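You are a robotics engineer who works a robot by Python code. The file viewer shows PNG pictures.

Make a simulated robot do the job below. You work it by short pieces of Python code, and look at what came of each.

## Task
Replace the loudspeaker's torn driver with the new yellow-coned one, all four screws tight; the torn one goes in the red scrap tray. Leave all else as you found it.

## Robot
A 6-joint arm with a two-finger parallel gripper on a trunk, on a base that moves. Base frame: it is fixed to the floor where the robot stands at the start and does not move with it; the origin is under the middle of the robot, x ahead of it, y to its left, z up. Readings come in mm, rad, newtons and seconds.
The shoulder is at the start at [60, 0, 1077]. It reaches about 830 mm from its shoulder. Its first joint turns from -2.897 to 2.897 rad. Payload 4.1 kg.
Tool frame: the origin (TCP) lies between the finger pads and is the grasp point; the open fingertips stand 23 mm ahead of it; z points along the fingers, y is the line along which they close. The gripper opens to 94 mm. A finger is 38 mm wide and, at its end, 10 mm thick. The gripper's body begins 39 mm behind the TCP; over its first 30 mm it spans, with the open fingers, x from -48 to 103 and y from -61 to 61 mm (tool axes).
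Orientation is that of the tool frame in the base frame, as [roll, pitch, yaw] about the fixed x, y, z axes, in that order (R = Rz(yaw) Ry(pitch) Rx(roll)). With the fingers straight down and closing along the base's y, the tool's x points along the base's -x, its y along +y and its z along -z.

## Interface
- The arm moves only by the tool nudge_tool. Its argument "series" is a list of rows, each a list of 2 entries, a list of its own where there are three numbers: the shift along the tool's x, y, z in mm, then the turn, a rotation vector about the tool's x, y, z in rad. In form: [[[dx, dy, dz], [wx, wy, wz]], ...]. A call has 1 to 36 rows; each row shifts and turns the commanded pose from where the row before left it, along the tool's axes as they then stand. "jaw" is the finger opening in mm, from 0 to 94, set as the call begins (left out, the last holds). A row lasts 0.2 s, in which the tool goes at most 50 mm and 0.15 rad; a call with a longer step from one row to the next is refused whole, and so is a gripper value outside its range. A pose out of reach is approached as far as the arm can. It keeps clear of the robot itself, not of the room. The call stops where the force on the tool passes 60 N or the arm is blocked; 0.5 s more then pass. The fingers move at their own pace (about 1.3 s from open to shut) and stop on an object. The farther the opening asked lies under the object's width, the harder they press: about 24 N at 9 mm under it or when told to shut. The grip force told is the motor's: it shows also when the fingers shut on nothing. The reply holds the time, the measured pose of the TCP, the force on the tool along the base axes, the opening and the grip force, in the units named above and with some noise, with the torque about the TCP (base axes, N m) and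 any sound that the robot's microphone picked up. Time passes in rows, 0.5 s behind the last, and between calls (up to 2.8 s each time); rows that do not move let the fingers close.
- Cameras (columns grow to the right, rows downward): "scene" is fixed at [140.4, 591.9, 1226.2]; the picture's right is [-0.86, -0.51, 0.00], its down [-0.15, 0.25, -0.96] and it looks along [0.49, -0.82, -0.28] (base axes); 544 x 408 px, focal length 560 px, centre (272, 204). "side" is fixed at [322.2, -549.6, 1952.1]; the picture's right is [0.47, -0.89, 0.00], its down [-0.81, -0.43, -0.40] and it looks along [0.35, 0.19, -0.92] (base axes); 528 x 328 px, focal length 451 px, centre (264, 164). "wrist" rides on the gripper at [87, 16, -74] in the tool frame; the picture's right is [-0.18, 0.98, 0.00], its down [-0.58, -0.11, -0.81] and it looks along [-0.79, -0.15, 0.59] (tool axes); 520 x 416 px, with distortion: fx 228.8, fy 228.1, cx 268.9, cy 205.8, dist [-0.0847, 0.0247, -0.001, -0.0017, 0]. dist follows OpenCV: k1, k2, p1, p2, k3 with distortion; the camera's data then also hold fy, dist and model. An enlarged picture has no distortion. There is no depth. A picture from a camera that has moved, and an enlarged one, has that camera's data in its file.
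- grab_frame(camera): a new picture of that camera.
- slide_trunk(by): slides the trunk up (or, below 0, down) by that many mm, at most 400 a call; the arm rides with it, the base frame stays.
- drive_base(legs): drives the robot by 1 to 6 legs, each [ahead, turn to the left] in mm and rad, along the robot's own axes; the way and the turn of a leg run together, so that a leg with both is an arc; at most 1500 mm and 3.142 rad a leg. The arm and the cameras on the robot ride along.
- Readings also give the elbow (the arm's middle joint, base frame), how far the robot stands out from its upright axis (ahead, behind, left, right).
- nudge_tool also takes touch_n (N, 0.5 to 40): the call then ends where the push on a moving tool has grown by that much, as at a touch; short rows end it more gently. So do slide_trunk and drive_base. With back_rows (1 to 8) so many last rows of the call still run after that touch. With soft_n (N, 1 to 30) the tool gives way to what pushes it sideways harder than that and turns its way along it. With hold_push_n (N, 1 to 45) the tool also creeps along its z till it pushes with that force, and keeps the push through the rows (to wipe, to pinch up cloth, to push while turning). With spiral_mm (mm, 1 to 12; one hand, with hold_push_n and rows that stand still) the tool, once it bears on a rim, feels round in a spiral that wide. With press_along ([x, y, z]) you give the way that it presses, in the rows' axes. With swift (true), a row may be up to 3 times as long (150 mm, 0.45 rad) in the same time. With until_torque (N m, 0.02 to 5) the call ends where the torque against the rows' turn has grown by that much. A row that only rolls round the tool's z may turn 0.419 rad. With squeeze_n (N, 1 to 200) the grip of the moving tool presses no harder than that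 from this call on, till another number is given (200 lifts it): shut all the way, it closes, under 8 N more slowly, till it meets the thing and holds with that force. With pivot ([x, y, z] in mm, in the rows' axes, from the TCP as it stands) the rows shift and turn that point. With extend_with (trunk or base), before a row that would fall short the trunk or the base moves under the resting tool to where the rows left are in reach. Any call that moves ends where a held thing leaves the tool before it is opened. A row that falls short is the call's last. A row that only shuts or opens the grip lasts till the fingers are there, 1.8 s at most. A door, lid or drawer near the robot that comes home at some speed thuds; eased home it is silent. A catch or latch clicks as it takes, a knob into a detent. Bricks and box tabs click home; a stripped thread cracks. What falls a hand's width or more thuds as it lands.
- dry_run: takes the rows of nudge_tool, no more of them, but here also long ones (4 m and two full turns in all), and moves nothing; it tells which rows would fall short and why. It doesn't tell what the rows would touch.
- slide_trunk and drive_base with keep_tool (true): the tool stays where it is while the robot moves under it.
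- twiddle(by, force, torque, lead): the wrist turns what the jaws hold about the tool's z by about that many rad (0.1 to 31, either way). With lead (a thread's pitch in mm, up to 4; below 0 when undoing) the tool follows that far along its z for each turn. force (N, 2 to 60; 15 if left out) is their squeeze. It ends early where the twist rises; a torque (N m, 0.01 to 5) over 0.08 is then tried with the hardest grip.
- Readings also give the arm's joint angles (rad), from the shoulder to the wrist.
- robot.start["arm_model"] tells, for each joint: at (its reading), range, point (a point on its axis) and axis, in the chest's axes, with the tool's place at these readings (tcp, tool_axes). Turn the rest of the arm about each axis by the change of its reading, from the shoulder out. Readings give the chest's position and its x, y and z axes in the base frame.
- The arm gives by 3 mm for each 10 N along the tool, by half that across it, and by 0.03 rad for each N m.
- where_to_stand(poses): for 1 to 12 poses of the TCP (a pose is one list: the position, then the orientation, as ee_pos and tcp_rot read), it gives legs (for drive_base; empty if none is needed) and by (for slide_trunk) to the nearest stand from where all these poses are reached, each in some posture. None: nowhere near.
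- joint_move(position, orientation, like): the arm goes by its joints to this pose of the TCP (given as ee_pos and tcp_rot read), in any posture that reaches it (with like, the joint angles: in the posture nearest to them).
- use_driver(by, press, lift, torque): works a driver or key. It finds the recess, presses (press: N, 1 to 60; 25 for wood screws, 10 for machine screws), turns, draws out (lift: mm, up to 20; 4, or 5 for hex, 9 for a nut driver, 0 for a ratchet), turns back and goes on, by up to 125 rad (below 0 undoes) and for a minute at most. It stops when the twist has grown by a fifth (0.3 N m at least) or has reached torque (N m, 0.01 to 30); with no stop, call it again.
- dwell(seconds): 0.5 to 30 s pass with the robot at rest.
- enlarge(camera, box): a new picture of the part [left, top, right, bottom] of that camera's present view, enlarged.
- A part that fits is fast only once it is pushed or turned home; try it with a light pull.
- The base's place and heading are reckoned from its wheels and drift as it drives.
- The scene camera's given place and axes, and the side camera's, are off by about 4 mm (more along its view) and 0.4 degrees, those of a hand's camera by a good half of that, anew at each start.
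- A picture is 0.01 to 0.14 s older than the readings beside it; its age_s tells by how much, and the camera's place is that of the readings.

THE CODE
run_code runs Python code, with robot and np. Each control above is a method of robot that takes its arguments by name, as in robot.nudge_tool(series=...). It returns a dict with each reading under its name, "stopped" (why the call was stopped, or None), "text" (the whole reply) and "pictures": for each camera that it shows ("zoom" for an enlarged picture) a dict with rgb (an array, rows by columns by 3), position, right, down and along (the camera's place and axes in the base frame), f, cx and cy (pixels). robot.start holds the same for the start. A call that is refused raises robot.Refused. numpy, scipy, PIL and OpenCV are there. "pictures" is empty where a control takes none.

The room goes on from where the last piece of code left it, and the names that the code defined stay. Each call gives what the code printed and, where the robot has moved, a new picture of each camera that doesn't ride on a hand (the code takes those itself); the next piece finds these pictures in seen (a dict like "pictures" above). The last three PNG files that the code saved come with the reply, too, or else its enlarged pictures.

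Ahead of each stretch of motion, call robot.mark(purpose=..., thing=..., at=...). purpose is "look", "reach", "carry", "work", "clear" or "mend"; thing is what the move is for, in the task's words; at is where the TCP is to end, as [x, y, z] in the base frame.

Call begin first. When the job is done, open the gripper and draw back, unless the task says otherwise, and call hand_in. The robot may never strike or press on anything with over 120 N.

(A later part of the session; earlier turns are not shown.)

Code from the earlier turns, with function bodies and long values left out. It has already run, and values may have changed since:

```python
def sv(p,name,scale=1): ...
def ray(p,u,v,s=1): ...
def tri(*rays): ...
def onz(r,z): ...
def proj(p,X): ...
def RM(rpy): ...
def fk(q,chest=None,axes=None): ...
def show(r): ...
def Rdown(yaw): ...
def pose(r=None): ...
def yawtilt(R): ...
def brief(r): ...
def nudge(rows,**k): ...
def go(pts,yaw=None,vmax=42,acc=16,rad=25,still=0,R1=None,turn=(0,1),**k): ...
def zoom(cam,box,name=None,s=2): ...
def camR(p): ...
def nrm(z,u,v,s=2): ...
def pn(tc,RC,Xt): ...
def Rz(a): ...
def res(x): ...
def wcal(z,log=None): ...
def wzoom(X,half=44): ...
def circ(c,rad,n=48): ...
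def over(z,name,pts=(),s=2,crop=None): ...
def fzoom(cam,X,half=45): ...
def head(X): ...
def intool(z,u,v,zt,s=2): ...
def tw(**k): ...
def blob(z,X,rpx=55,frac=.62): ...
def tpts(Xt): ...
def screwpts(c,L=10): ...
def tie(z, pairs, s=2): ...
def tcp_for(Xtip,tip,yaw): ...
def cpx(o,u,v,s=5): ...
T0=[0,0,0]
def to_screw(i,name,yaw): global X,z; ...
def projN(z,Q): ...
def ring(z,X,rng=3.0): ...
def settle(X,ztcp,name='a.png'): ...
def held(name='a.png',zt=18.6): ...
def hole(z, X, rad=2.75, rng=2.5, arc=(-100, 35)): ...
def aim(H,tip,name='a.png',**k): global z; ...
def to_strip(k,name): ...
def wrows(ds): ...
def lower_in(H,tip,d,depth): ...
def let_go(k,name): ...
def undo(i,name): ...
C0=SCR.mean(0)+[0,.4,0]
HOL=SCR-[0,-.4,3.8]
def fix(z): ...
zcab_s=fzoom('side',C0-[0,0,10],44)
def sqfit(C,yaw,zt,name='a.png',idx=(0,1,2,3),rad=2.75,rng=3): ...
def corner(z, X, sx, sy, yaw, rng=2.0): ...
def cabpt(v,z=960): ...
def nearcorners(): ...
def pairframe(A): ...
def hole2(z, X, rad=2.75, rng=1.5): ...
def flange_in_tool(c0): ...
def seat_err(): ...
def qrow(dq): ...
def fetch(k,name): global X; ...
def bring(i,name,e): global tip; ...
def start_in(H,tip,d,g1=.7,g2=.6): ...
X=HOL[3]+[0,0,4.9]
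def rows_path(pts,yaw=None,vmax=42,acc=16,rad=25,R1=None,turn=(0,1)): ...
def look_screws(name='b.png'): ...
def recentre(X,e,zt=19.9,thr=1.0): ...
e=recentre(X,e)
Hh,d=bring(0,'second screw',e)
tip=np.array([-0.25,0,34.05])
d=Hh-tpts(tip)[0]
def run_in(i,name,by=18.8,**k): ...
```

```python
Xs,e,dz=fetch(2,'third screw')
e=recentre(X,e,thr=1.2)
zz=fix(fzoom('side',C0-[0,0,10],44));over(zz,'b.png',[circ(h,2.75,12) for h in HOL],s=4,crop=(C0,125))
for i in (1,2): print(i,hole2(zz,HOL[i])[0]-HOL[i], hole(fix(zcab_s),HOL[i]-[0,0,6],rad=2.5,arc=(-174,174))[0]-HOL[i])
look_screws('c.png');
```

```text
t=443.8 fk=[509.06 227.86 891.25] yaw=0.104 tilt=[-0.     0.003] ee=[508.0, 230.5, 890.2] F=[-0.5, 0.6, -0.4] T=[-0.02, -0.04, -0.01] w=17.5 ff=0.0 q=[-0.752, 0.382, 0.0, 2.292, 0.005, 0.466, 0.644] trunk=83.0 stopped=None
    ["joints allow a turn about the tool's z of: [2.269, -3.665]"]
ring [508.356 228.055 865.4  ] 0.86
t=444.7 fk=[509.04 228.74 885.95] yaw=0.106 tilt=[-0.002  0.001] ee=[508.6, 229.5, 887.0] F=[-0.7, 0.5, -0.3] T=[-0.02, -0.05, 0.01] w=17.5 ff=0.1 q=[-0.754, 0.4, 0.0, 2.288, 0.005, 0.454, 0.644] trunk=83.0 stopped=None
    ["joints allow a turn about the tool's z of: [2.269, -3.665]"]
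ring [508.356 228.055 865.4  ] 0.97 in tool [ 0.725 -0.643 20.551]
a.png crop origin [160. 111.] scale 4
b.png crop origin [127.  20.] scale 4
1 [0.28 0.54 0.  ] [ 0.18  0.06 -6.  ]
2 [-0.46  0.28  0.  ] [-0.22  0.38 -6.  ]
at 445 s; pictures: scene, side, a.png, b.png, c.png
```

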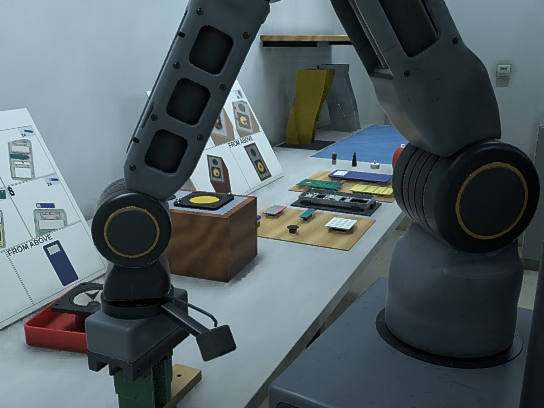

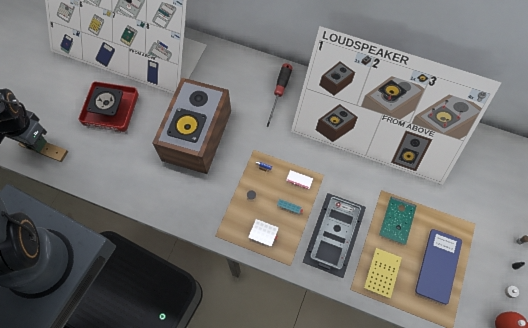

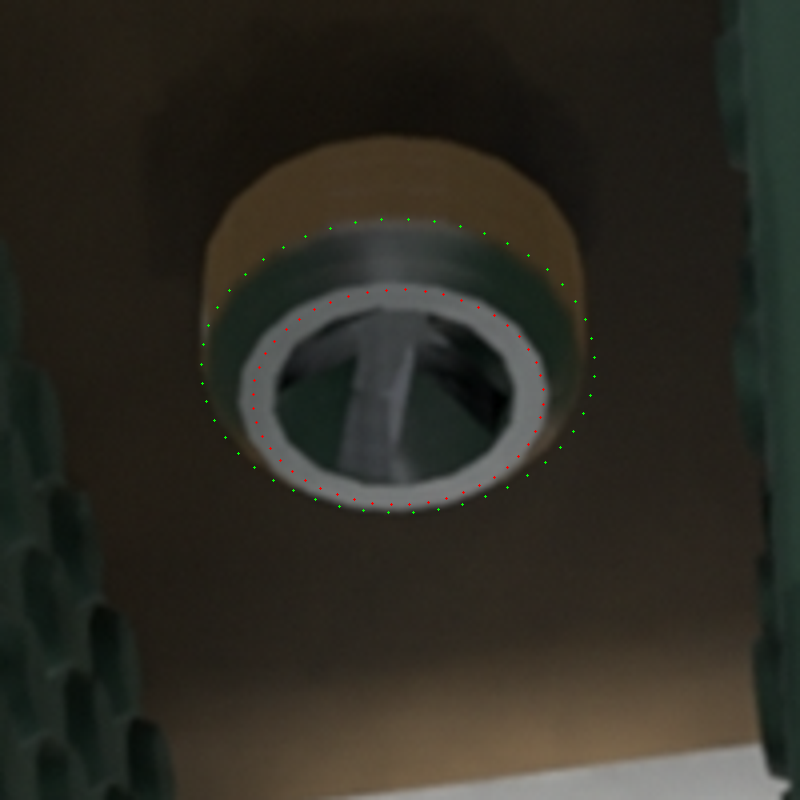

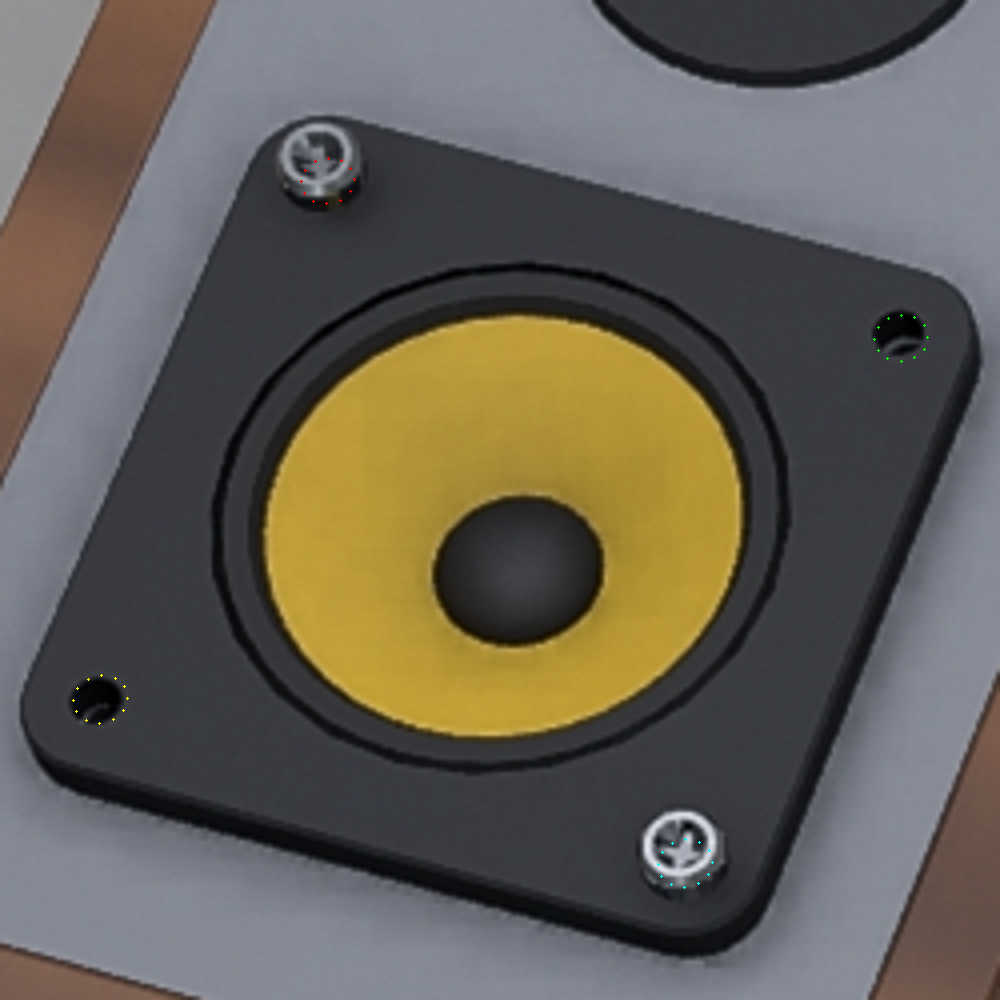

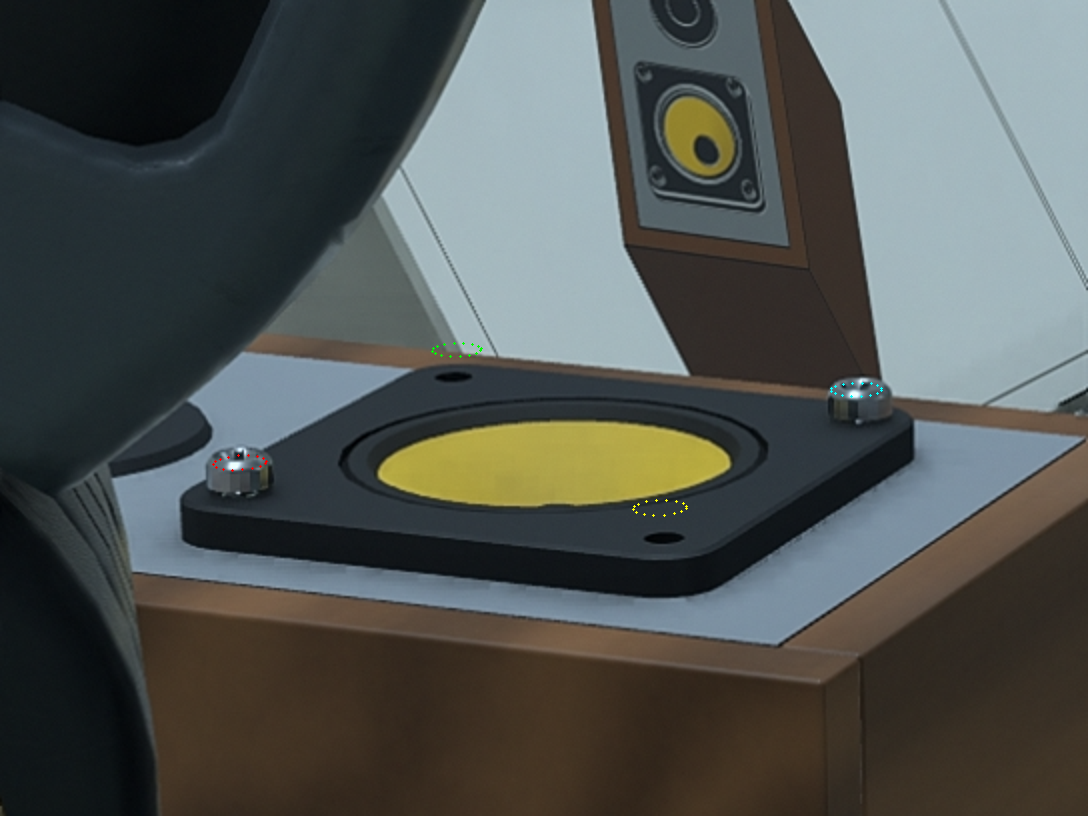

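```python
Hh,d=bring(1,'third screw',e)
```

```text
t=445.5 fk=[509.04 228.74 885.95] yaw=0.106 tilt=[-0.002  0.001] ee=[508.7, 229.6, 887.0] F=[-0.3, -0.5, -0.2] T=[0.02, 0.02, 0.02] w=7.2 ff=23.6 q=[-0.754, 0.4, 0.0, 2.288, 0.005, 0.454, 0.644] trunk=83.0 stopped=None
    ['mean force: [0.46, 0.32, 0.35]', "joints allow a turn about the tool's z of: [2.269, -3.665]"]
t=449.2 fk=[ 744.78 -159.9  1005.46] yaw=0.184 tilt=[0.002 0.002] ee=[744.6, -157.5, 1005.1] F=[0.6, 0.6, -0.2] T=[0.02, -0.04, 0.03] w=7.2 ff=24.2 q=[0.321, 0.559, 0.0, 1.543, 0.003, 1.038, -0.506] trunk=83.0 stopped=None
    ["joints allow a turn about the tool's z of: [3.491, -2.443]"]
head in tool [ 0.824 -0.111 20.548] 0.43
c.png crop origin [159. 111.] scale 4
hole [ 743.664 -160.093  966.025] 0.45 tip->hole [-0.386 -0.111 -5.182]
a.png crop origin [149. 114.] scale 4
at 449 s; pictures: scene, side, c.png, a.png
```

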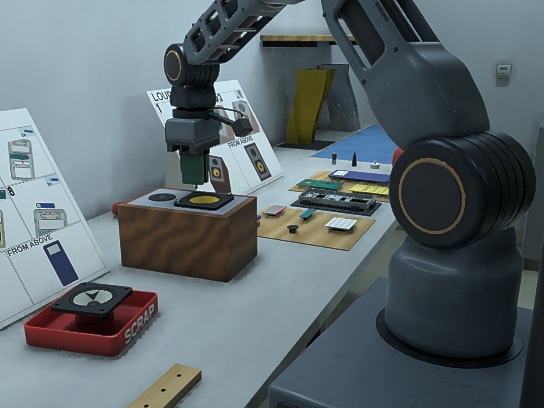

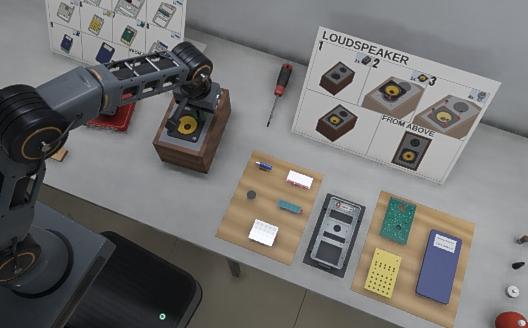

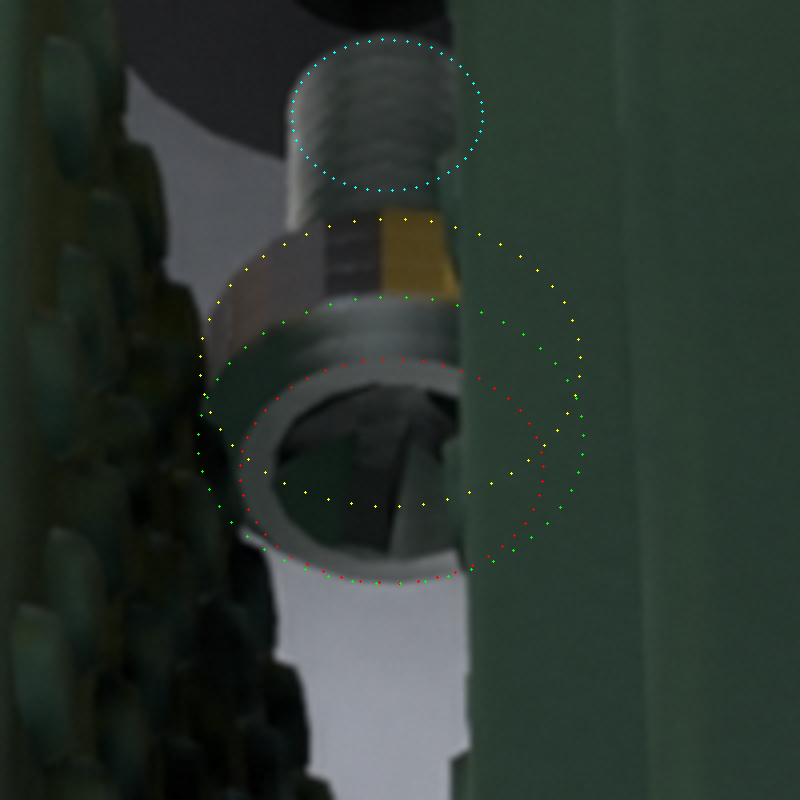

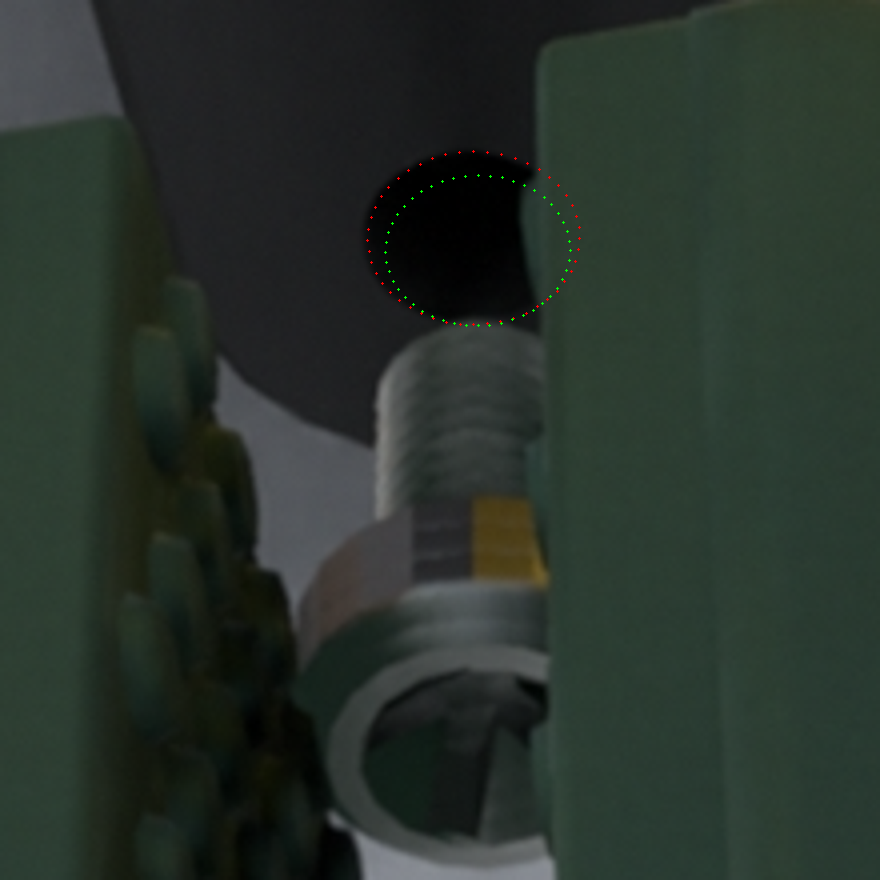

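```python
r=start_in(HOL[1],tip,d+[0,-.2,0])
look_screws('c.png');
```

```text
t=449.8 fk=[ 743.94 -159.78 1004.31] yaw=0.184 tilt=[0.004 0.   ] ee=[745.1, -157.6, 1004.5] F=[0.9, 0.2, 0.5] T=[-0.02, 0.03, 0.01] w=7.2 ff=24.2 q=[0.321, 0.557, 0.0, 1.55, 0.002, 1.031, -0.506] trunk=83.0 stopped=None
    ["joints allow a turn about the tool's z of: [3.491, -2.443]"]
hole [ 744.984 -160.493  966.025] 0.45 tip->hole [ 1.723 -0.579 -4.032]
a.png crop origin [150. 115.] scale 4
Traceback (most recent call last):
  File "code67", line 2, in <module>
    r=start_in(HOL[1],tip,d+[0,-.2,0])
  File "code59", line 6, in start_in
    assert np.hypot(*d[:2])<1.6
           ^^^^^^^^^^^^^^^^^^^^
AssertionError
at 450 s; pictures: scene, side, a.png
```

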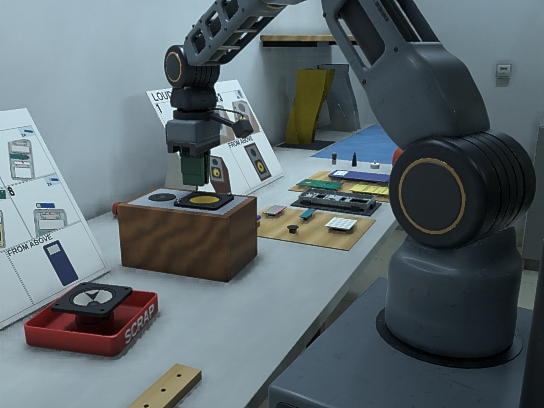

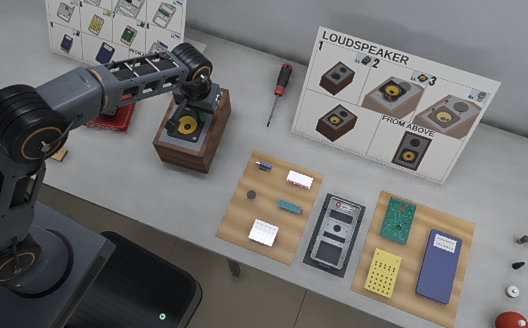

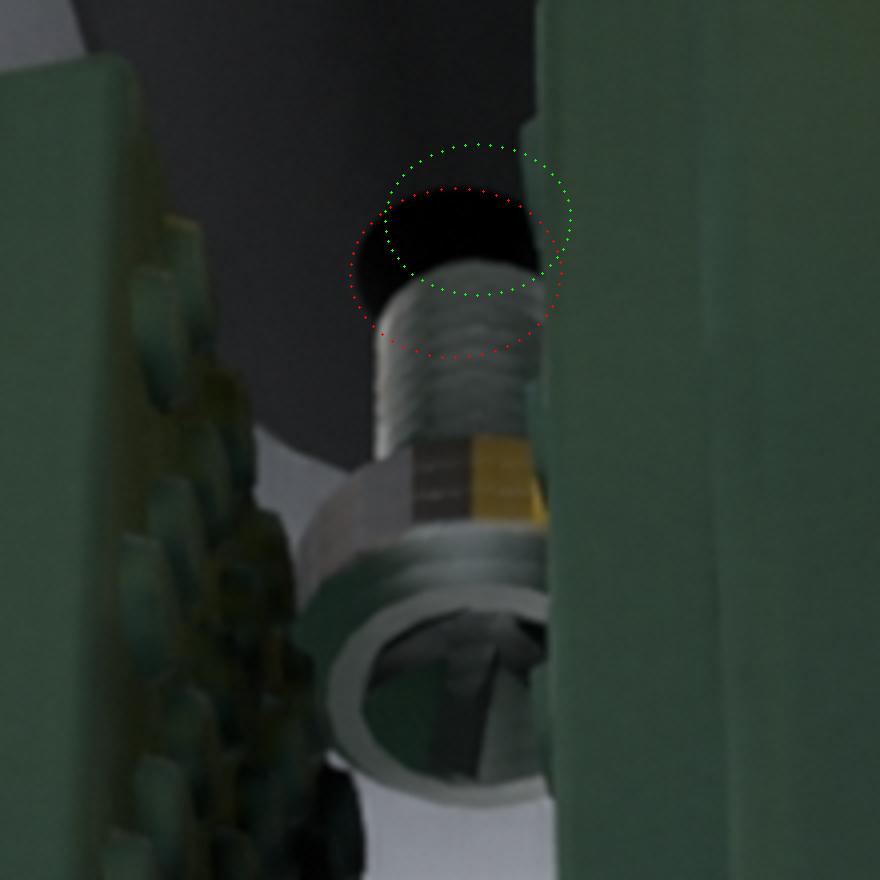

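```python
r=nudge(wrows([[0.8,-0.45,-2.0]]))
Hh,d=aim(HOL[1],tip,'a.png',arc=(-60,25),rng=1.8)
zz=look_screws('c.png');over(zz,'c.png',[circ(HOL[1],2.75,12),circ(tpts(tip)[0],2.4,12)],s=6,crop=(HOL[1]+[0,0,4],60))
```

```text
t=450.2 fk=[ 745.06 -160.15 1001.81] yaw=0.184 tilt=[0.002 0.001] ee=[745.1, -158.8, 1001.7] F=[-0.3, 0.5, -0.5] T=[-0.02, 0.02, -0.05] w=7.2 ff=24.4 q=[0.321, 0.565, 0.0, 1.545, 0.002, 1.03, -0.506] trunk=83.0 stopped=None
    ["joints allow a turn about the tool's z of: [3.491, -2.443]"]
hole [ 744.184 -160.453  966.025] 0.45 tip->hole [-0.134 -0.188 -1.535]
a.png crop origin [150. 115.] scale 4
c.png crop origin [168. 114.] scale 6
at 450 s; pictures: scene, side, a.png, c.png
```

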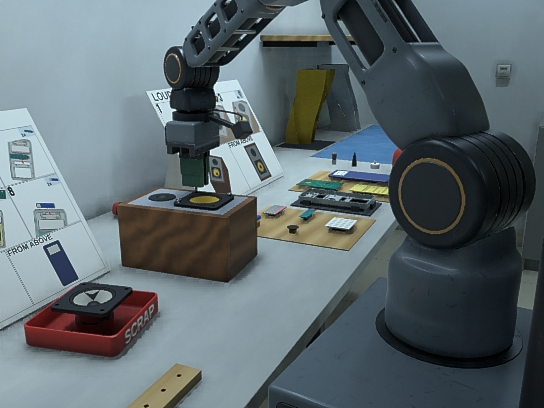

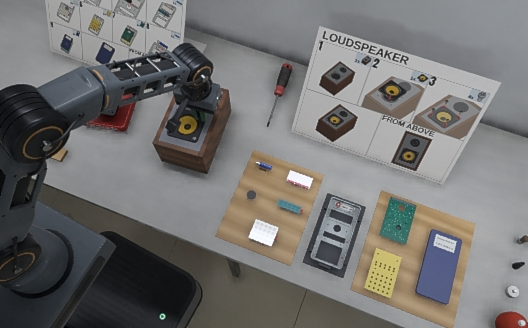

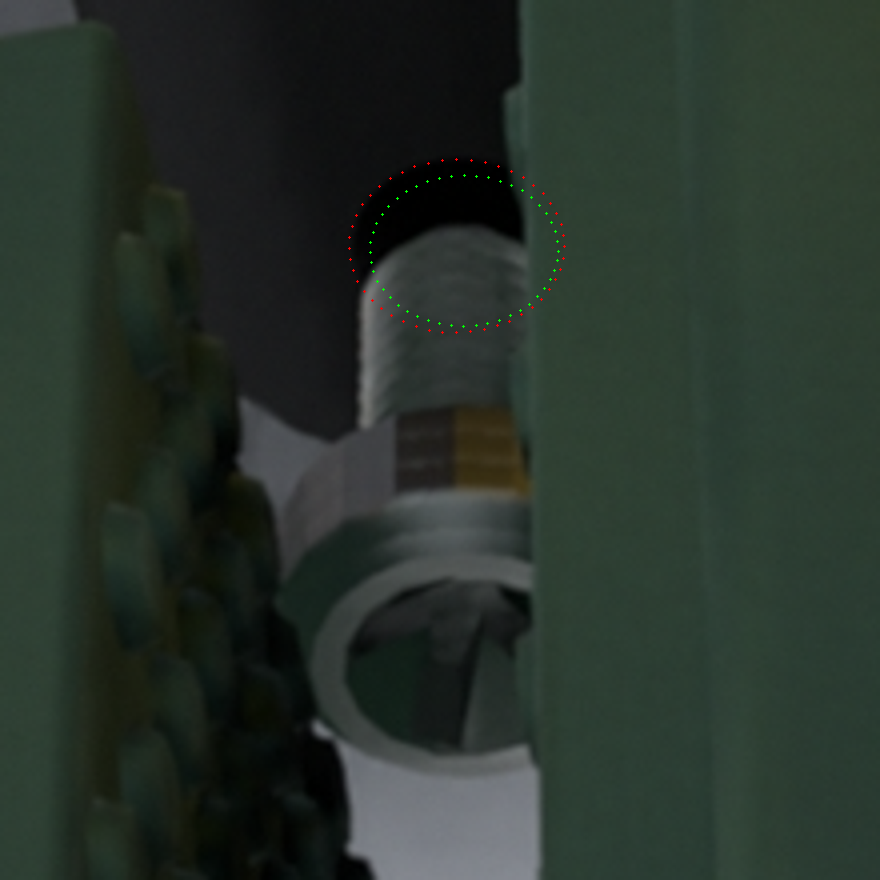

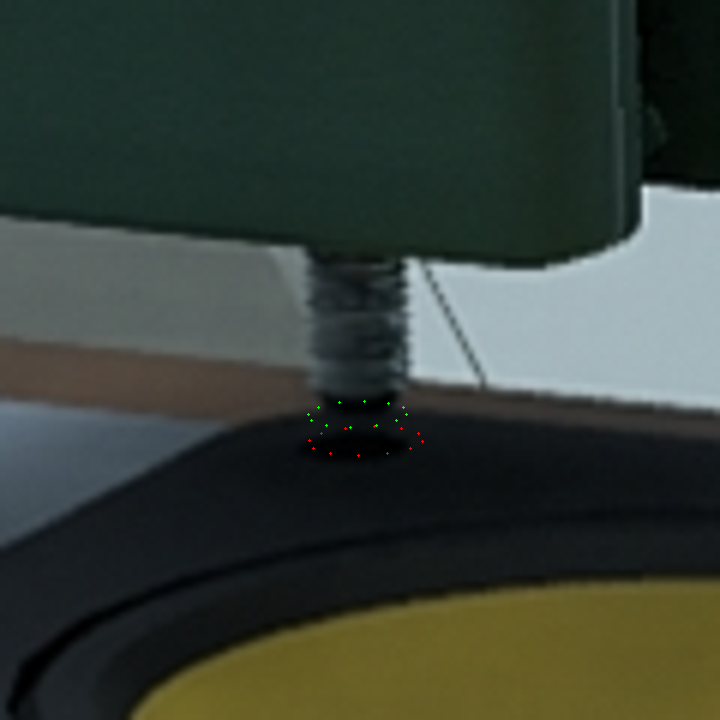

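```python
def down_to_thread(H,d,g=.6):
    tot=-d[2]+8.7;n=int(np.ceil(tot/.9))
    r=nudge(wrows([[d[0]*g,d[1]*g,-tot/n]]+[[0,0,-tot/n]]*(n-1)),touch_n=2.5)
    z=wzoom(H+[0,0,5]);over(z,'b.png',[circ(H,2.75)],s=4,crop=(H+[0,0,6],110))
    dep=H[2]-tpts(tip)[0][2];print('tip depth',dep);c=held('d.png',zt=tip[2]-13.7)
    return dep,abs(c[0]-tip[0])
dep,sl=down_to_thread(HOL[1],d*[0,1,1])
if 5.7<dep<7.6 and sl<.6: r=run_in(1,'third screw',by=18.5)
```

```text
t=453.3 fk=[ 745.48 -161.2   993.7 ] yaw=0.184 tilt=[0.003 0.002] ee=[746.4, -159.5, 994.4] F=[0.5, 0.4, 0.4] T=[0.04, 0.01, 0.01] w=7.3 ff=24.0 q=[0.323, 0.578, 0.0, 1.55, 0.003, 1.011, -0.508] trunk=83.0 stopped=stopped in row 12: the force on the tool changed by as much as was asked; the commanded pose now lies on the row's line, as far along as the tool got
    ["joints allow a turn about the tool's z of: [3.491, -2.443]", "stopped in row 12: the force on the tool changed by as much as was asked; the commanded pose now lies on the row's line, as far along as the tool got"]
b.png crop origin [149. 108.] scale 4
tip depth 6.571325841299085
head in tool [ 0.927 -0.062 20.545] 0.61
d.png crop origin [159. 111.] scale 4
t=493.2 fk=[ 744.84 -161.52  991.28] yaw=-2.626 tilt=[-0.001 -0.006] ee=[744.7, -159.3, 991.5] F=[-0.3, 0.0, 0.8] T=[-0.01, 0.0, -0.01] w=14.3 ff=0.0 q=[0.321, 0.581, 0.0, 1.553, -0.007, 1.007, 2.309] trunk=83.0 stopped=None
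    ['mean force: [0.04, 0.11, 0.18]', 'fingers rolled: 18.5', 'strokes: 7']
[ 744.684 -161.573  970.625] 0.8335363322878236 offset in tool [-0.07   0.65   0.003]
a.png crop origin [160. 111.] scale 4
at 493 s; pictures: scene, side, d.png, a.png, c.png
```

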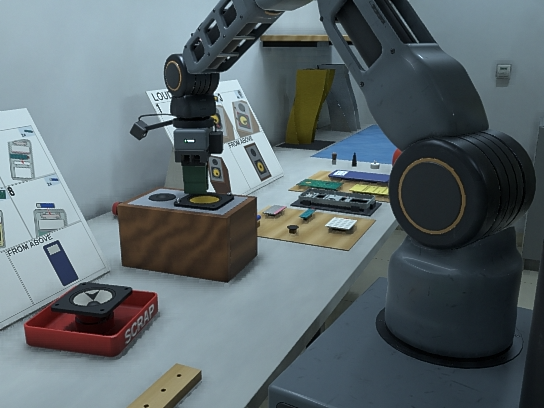

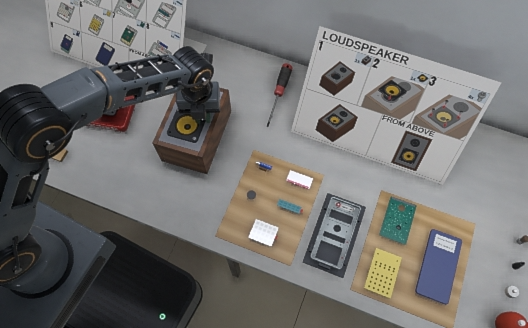

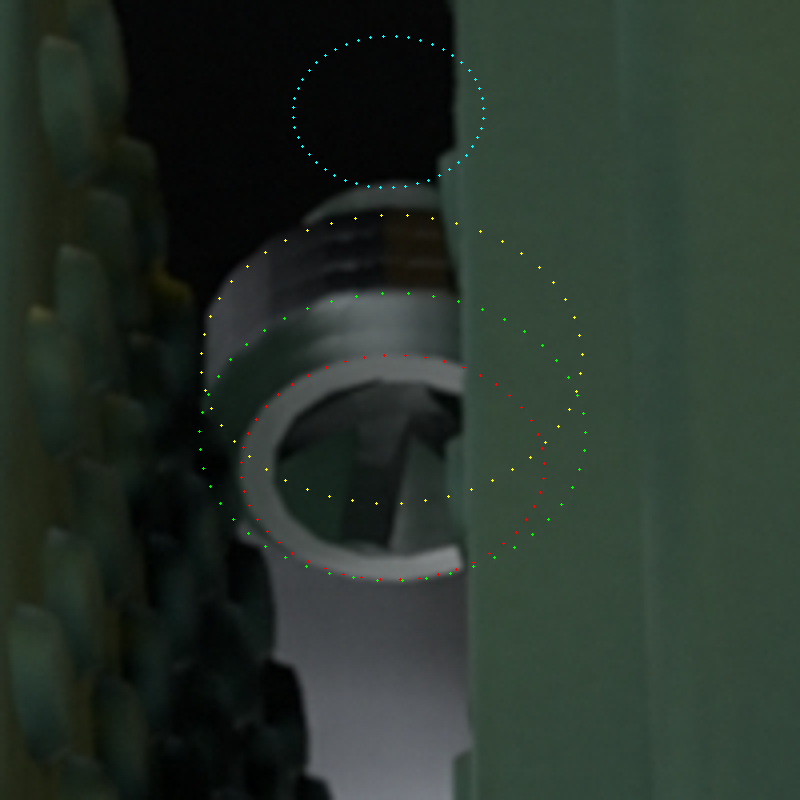

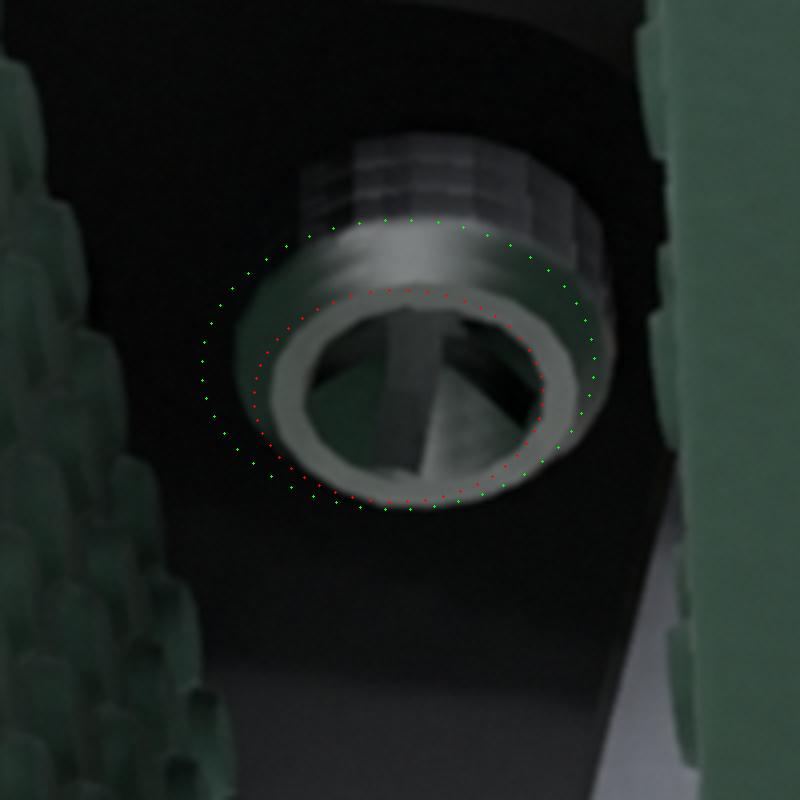

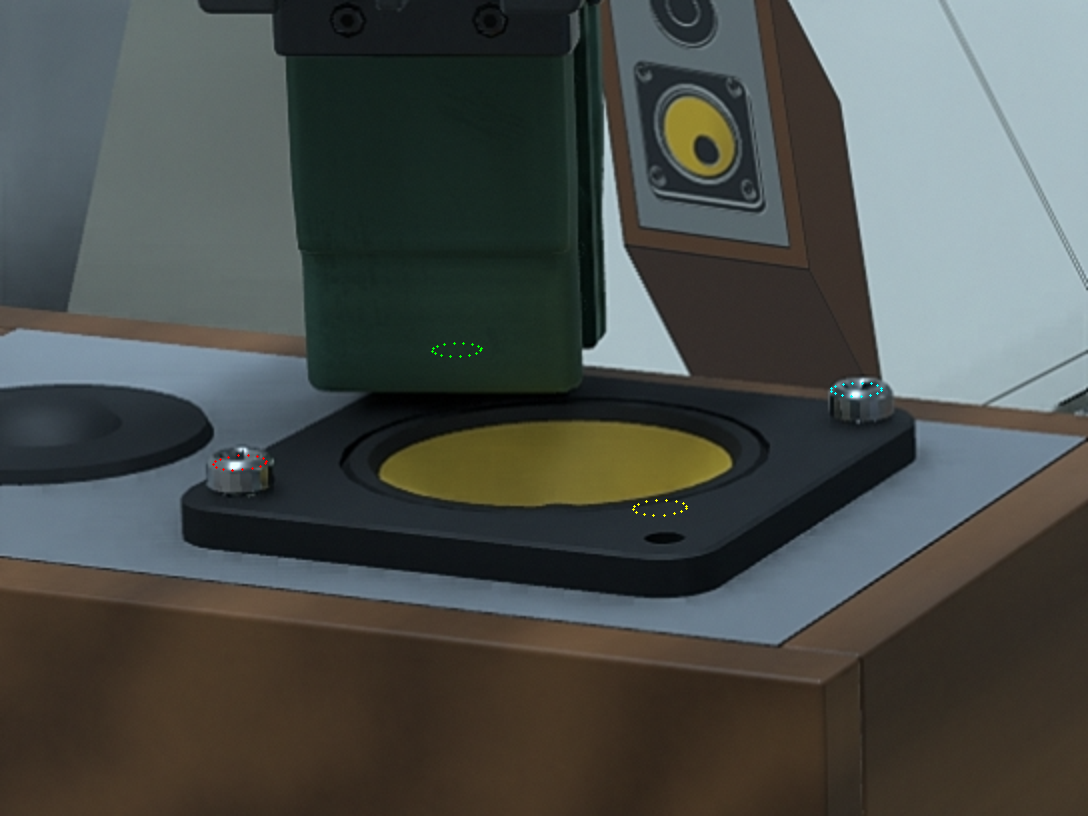

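```python
Xs,e,dz=fetch(3,'fourth screw')
e=recentre(X,e,thr=1.2)
look_screws('b.png')
assert abs(e[0])<1.3 and e[2]<21.1
Hh,d=bring(2,'fourth screw',e)
```

```text
t=498.5 fk=[504.39 258.57 892.44] yaw=0.108 tilt=[-0.001 -0.004] ee=[504.9, 259.2, 892.5] F=[0.2, 0.1, 0.1] T=[0.04, 0.01, 0.0] w=17.5 ff=0.1 q=[-0.827, 0.417, 0.0, 2.222, -0.005, 0.506, 0.724] trunk=83.0 stopped=None
    ["joints allow a turn about the tool's z of: [2.269, -3.665]"]
ring [505.655 258.387 865.4  ] 0.83
t=499.5 fk=[506.01 258.78 885.78] yaw=0.106 tilt=[ 0.001 -0.003] ee=[505.7, 260.5, 885.0] F=[0.0, 1.0, 0.9] T=[-0.02, -0.01, 0.03] w=17.5 ff=0.1 q=[-0.824, 0.438, 0.0, 2.218, -0.005, 0.487, 0.723] trunk=83.0 stopped=None
    ["joints allow a turn about the tool's z of: [2.269, -3.665]"]
ring [506.705 258.727 865.4  ] 0.96 in tool [-0.677 -0.07  20.377]
a.png crop origin [164. 118.] scale 4
t=500.3 fk=[505.75 258.5  885.07] yaw=0.106 tilt=[-0.001 -0.004] ee=[505.8, 260.5, 885.0] F=[0.4, 0.3, 0.7] T=[0.01, -0.02, 0.0] w=8.0 ff=24.2 q=[-0.824, 0.44, 0.0, 2.218, -0.005, 0.487, 0.723] trunk=83.0 stopped=None
    ['mean force: [0.13, 0.16, 0.22]', "joints allow a turn about the tool's z of: [2.269, -3.665]"]
t=503.8 fk=[ 670.34 -109.99 1004.82] yaw=0.186 tilt=[-0.003  0.003] ee=[670.2, -108.4, 1004.9] F=[0.2, -0.1, -0.1] T=[-0.01, 0.01, 0.03] w=8.0 ff=24.1 q=[0.264, 0.321, 0.0, 1.915, 0.003, 0.909, -0.452] trunk=83.0 stopped=None
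    ["joints allow a turn about the tool's z of: [3.316, -2.443]"]
head in tool [-0.788 -0.301 20.374] 0.59
c.png crop origin [159. 111.] scale 4
hole [ 669.094 -110.336  966.025] 0.45 tip->hole [-1.931 -0.596 -4.718]
a.png crop origin [149. 115.] scale 4
at 504 s; pictures: scene, side, b.png, c.png, a.png
```

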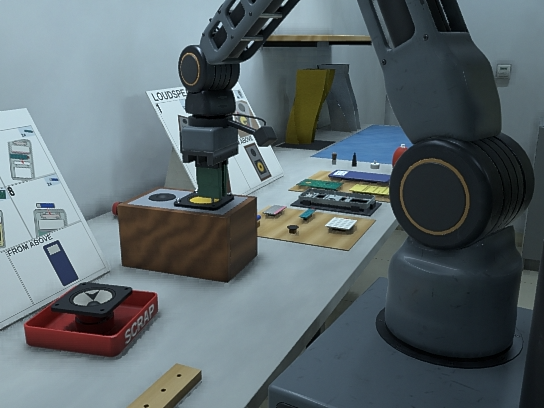

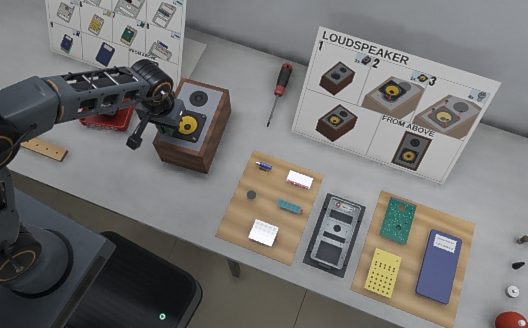

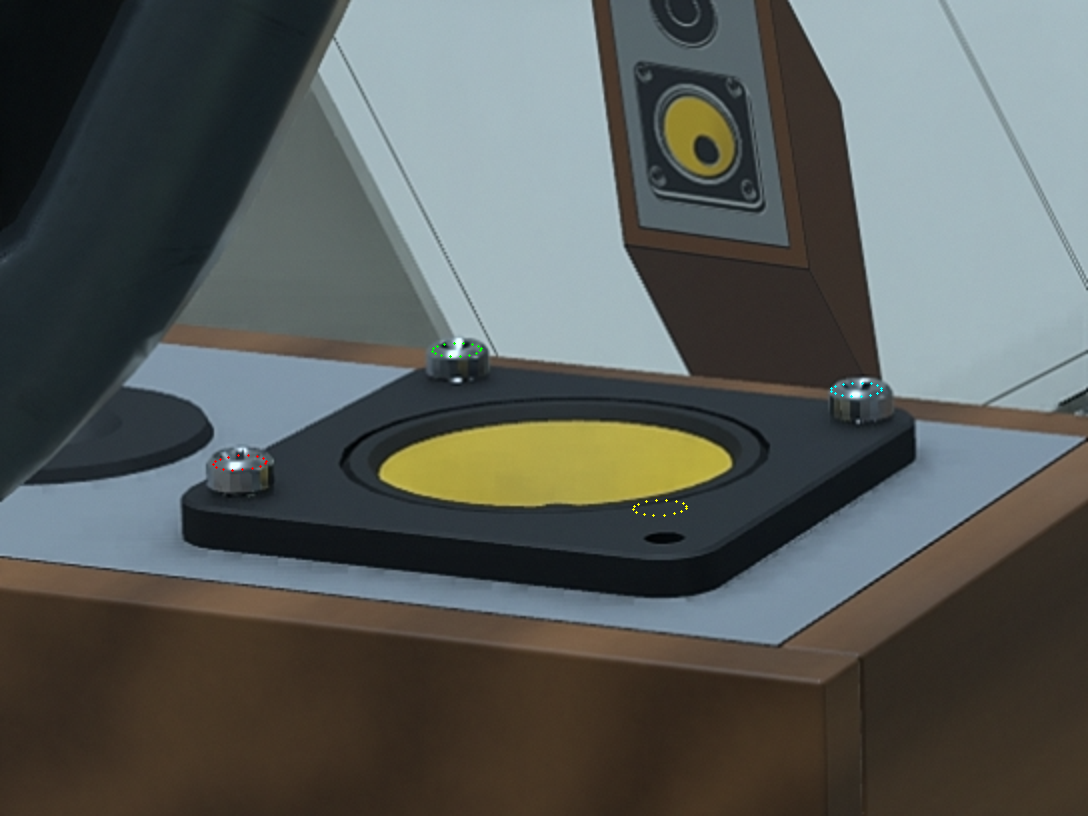

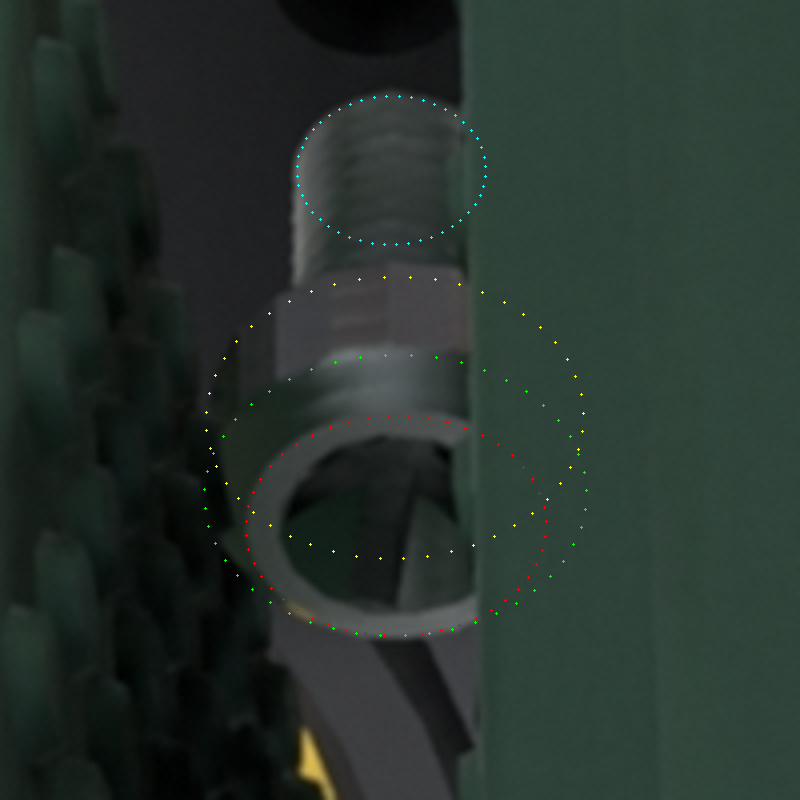

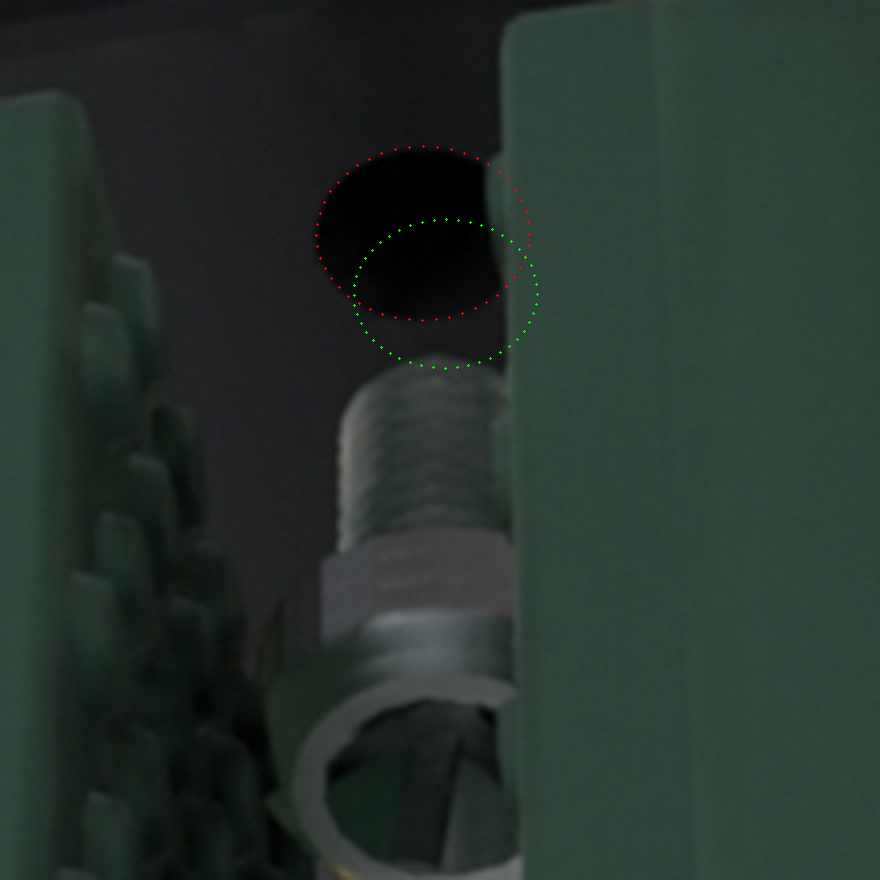

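```python
tip=np.array([-0.1,0,33.35])
r=nudge(wrows([[-0.85,-0.35,-3.4]]))
Hh,d=aim(HOL[2],tip,'a.png',arc=(-60,25),rng=1.8)
zz=look_screws('c.png');over(zz,'c.png',[circ(HOL[2],2.75,12),circ(tpts(tip)[0],2.4,12)],s=6,crop=(HOL[2]+[0,0,4],60))
```

```text
t=504.2 fk=[ 669.11 -109.81 1001.69] yaw=0.184 tilt=[-0.002  0.005] ee=[668.9, -106.8, 1000.9] F=[0.4, 0.4, -0.9] T=[-0.02, 0.01, -0.02] w=8.0 ff=23.3 q=[0.265, 0.323, 0.0, 1.923, 0.005, 0.899, -0.452] trunk=83.0 stopped=None
    ["joints allow a turn about the tool's z of: [3.316, -2.443]"]
hole [ 669.614 -110.096  966.025] 0.45 tip->hole [ 0.483 -0.46  -2.313]
a.png crop origin [149. 115.] scale 4
c.png crop origin [270. 193.] scale 6
at 504 s; pictures: scene, side, a.png, c.png
```

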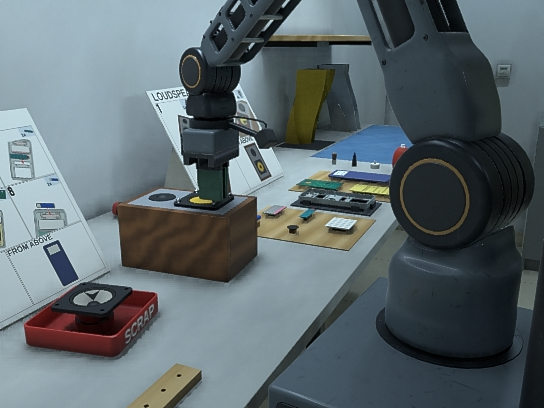

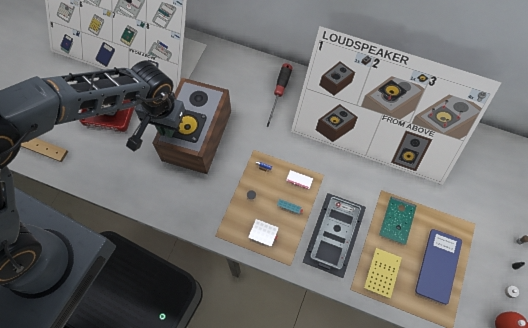

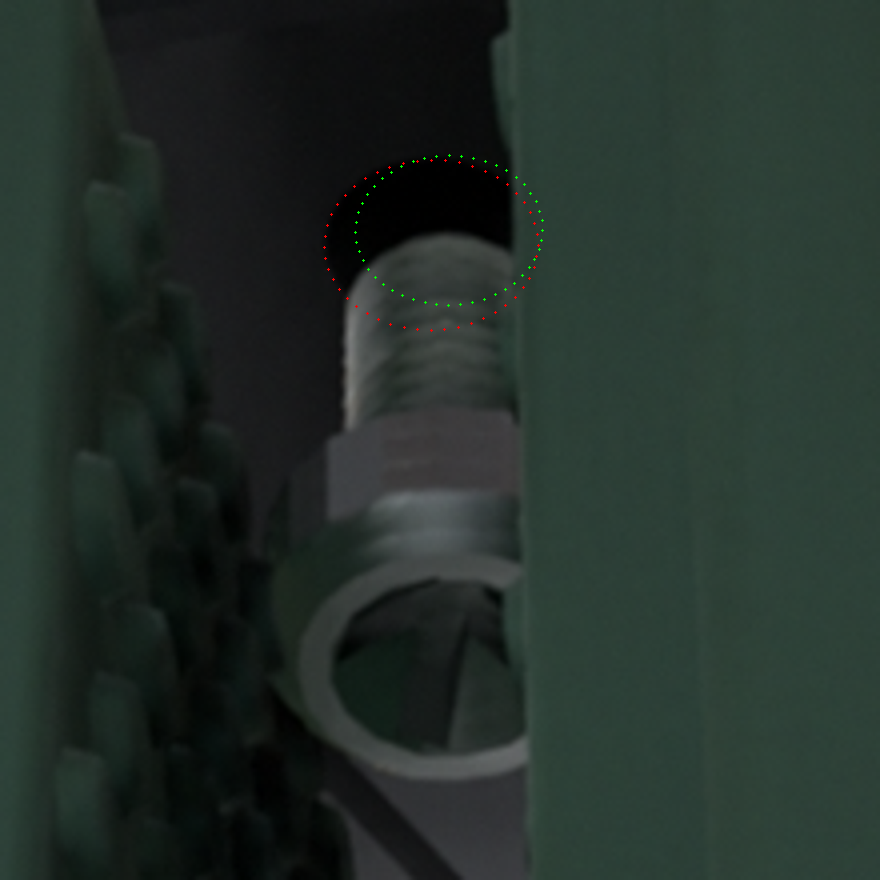

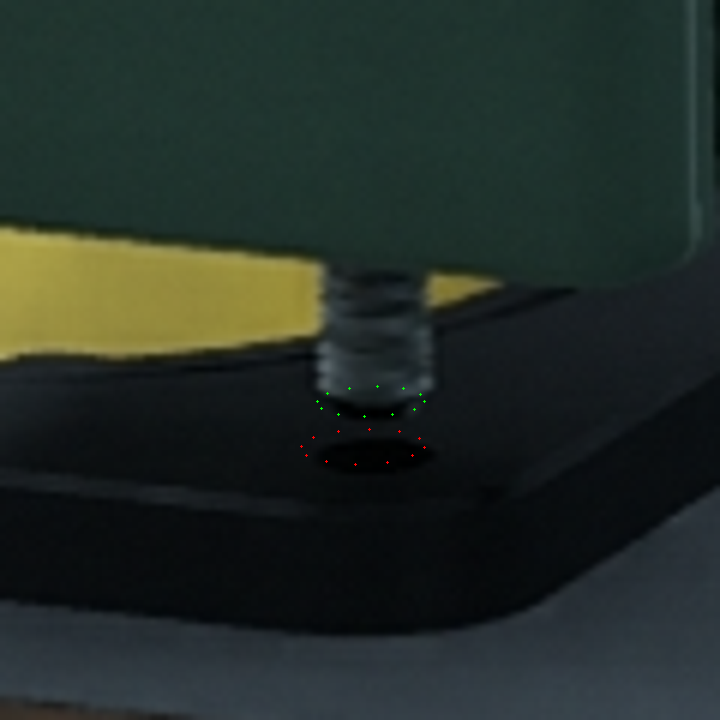

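```python
dep,sl=down_to_thread(HOL[2],d)
if 5.7<dep<7.6 and sl<.6: r=run_in(2,'fourth screw',by=31,torque=0.2)
```

```text
t=507.3 fk=[ 669.56 -110.23  992.86] yaw=0.187 tilt=[-0.003  0.003] ee=[669.6, -109.1, 993.5] F=[0.0, -1.5, 0.6] T=[-0.04, -0.02, 0.0] w=7.7 ff=23.7 q=[0.265, 0.34, 0.0, 1.929, 0.003, 0.876, -0.454] trunk=83.0 stopped=stopped in row 13: the force on the tool changed by as much as was asked; the commanded pose now lies on the row's line, as far along as the tool got
    ["joints allow a turn about the tool's z of: [3.316, -2.443]", "stopped in row 13: the force on the tool changed by as much as was asked; the commanded pose now lies on the row's line, as far along as the tool got"]
b.png crop origin [149. 108.] scale 4
tip depth 6.517014604173482
head in tool [ 0.147  0.028 19.65 ] 0.61
d.png crop origin [159. 111.] scale 4
t=571.1 fk=[ 669.55 -110.13  989.93] yaw=-1.082 tilt=[-0.004  0.014] ee=[669.4, -109.6, 989.8] F=[-0.3, -0.1, 0.5] T=[-0.04, 0.03, 0.03] w=14.7 ff=0.0 q=[0.269, 0.347, 0.0, 1.929, 0.016, 0.873, 0.803] trunk=83.0 stopped=it turns too hard, or the strokes slip, at about 0.09 N m
    ['mean force: [0.03, 0.01, -0.29]', 'fingers rolled: 25.674', 'strokes: 11', 'stopped: it turns too hard, or the strokes slip, at about 0.09 N m']
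[ 669.294 -109.556  970.625] 0.9730404557034225 offset in tool [ 0.617 -0.351  0.007]
a.png crop origin [159. 111.] scale 4
at 571 s; pictures: scene, side, d.png, a.png, c.png
```

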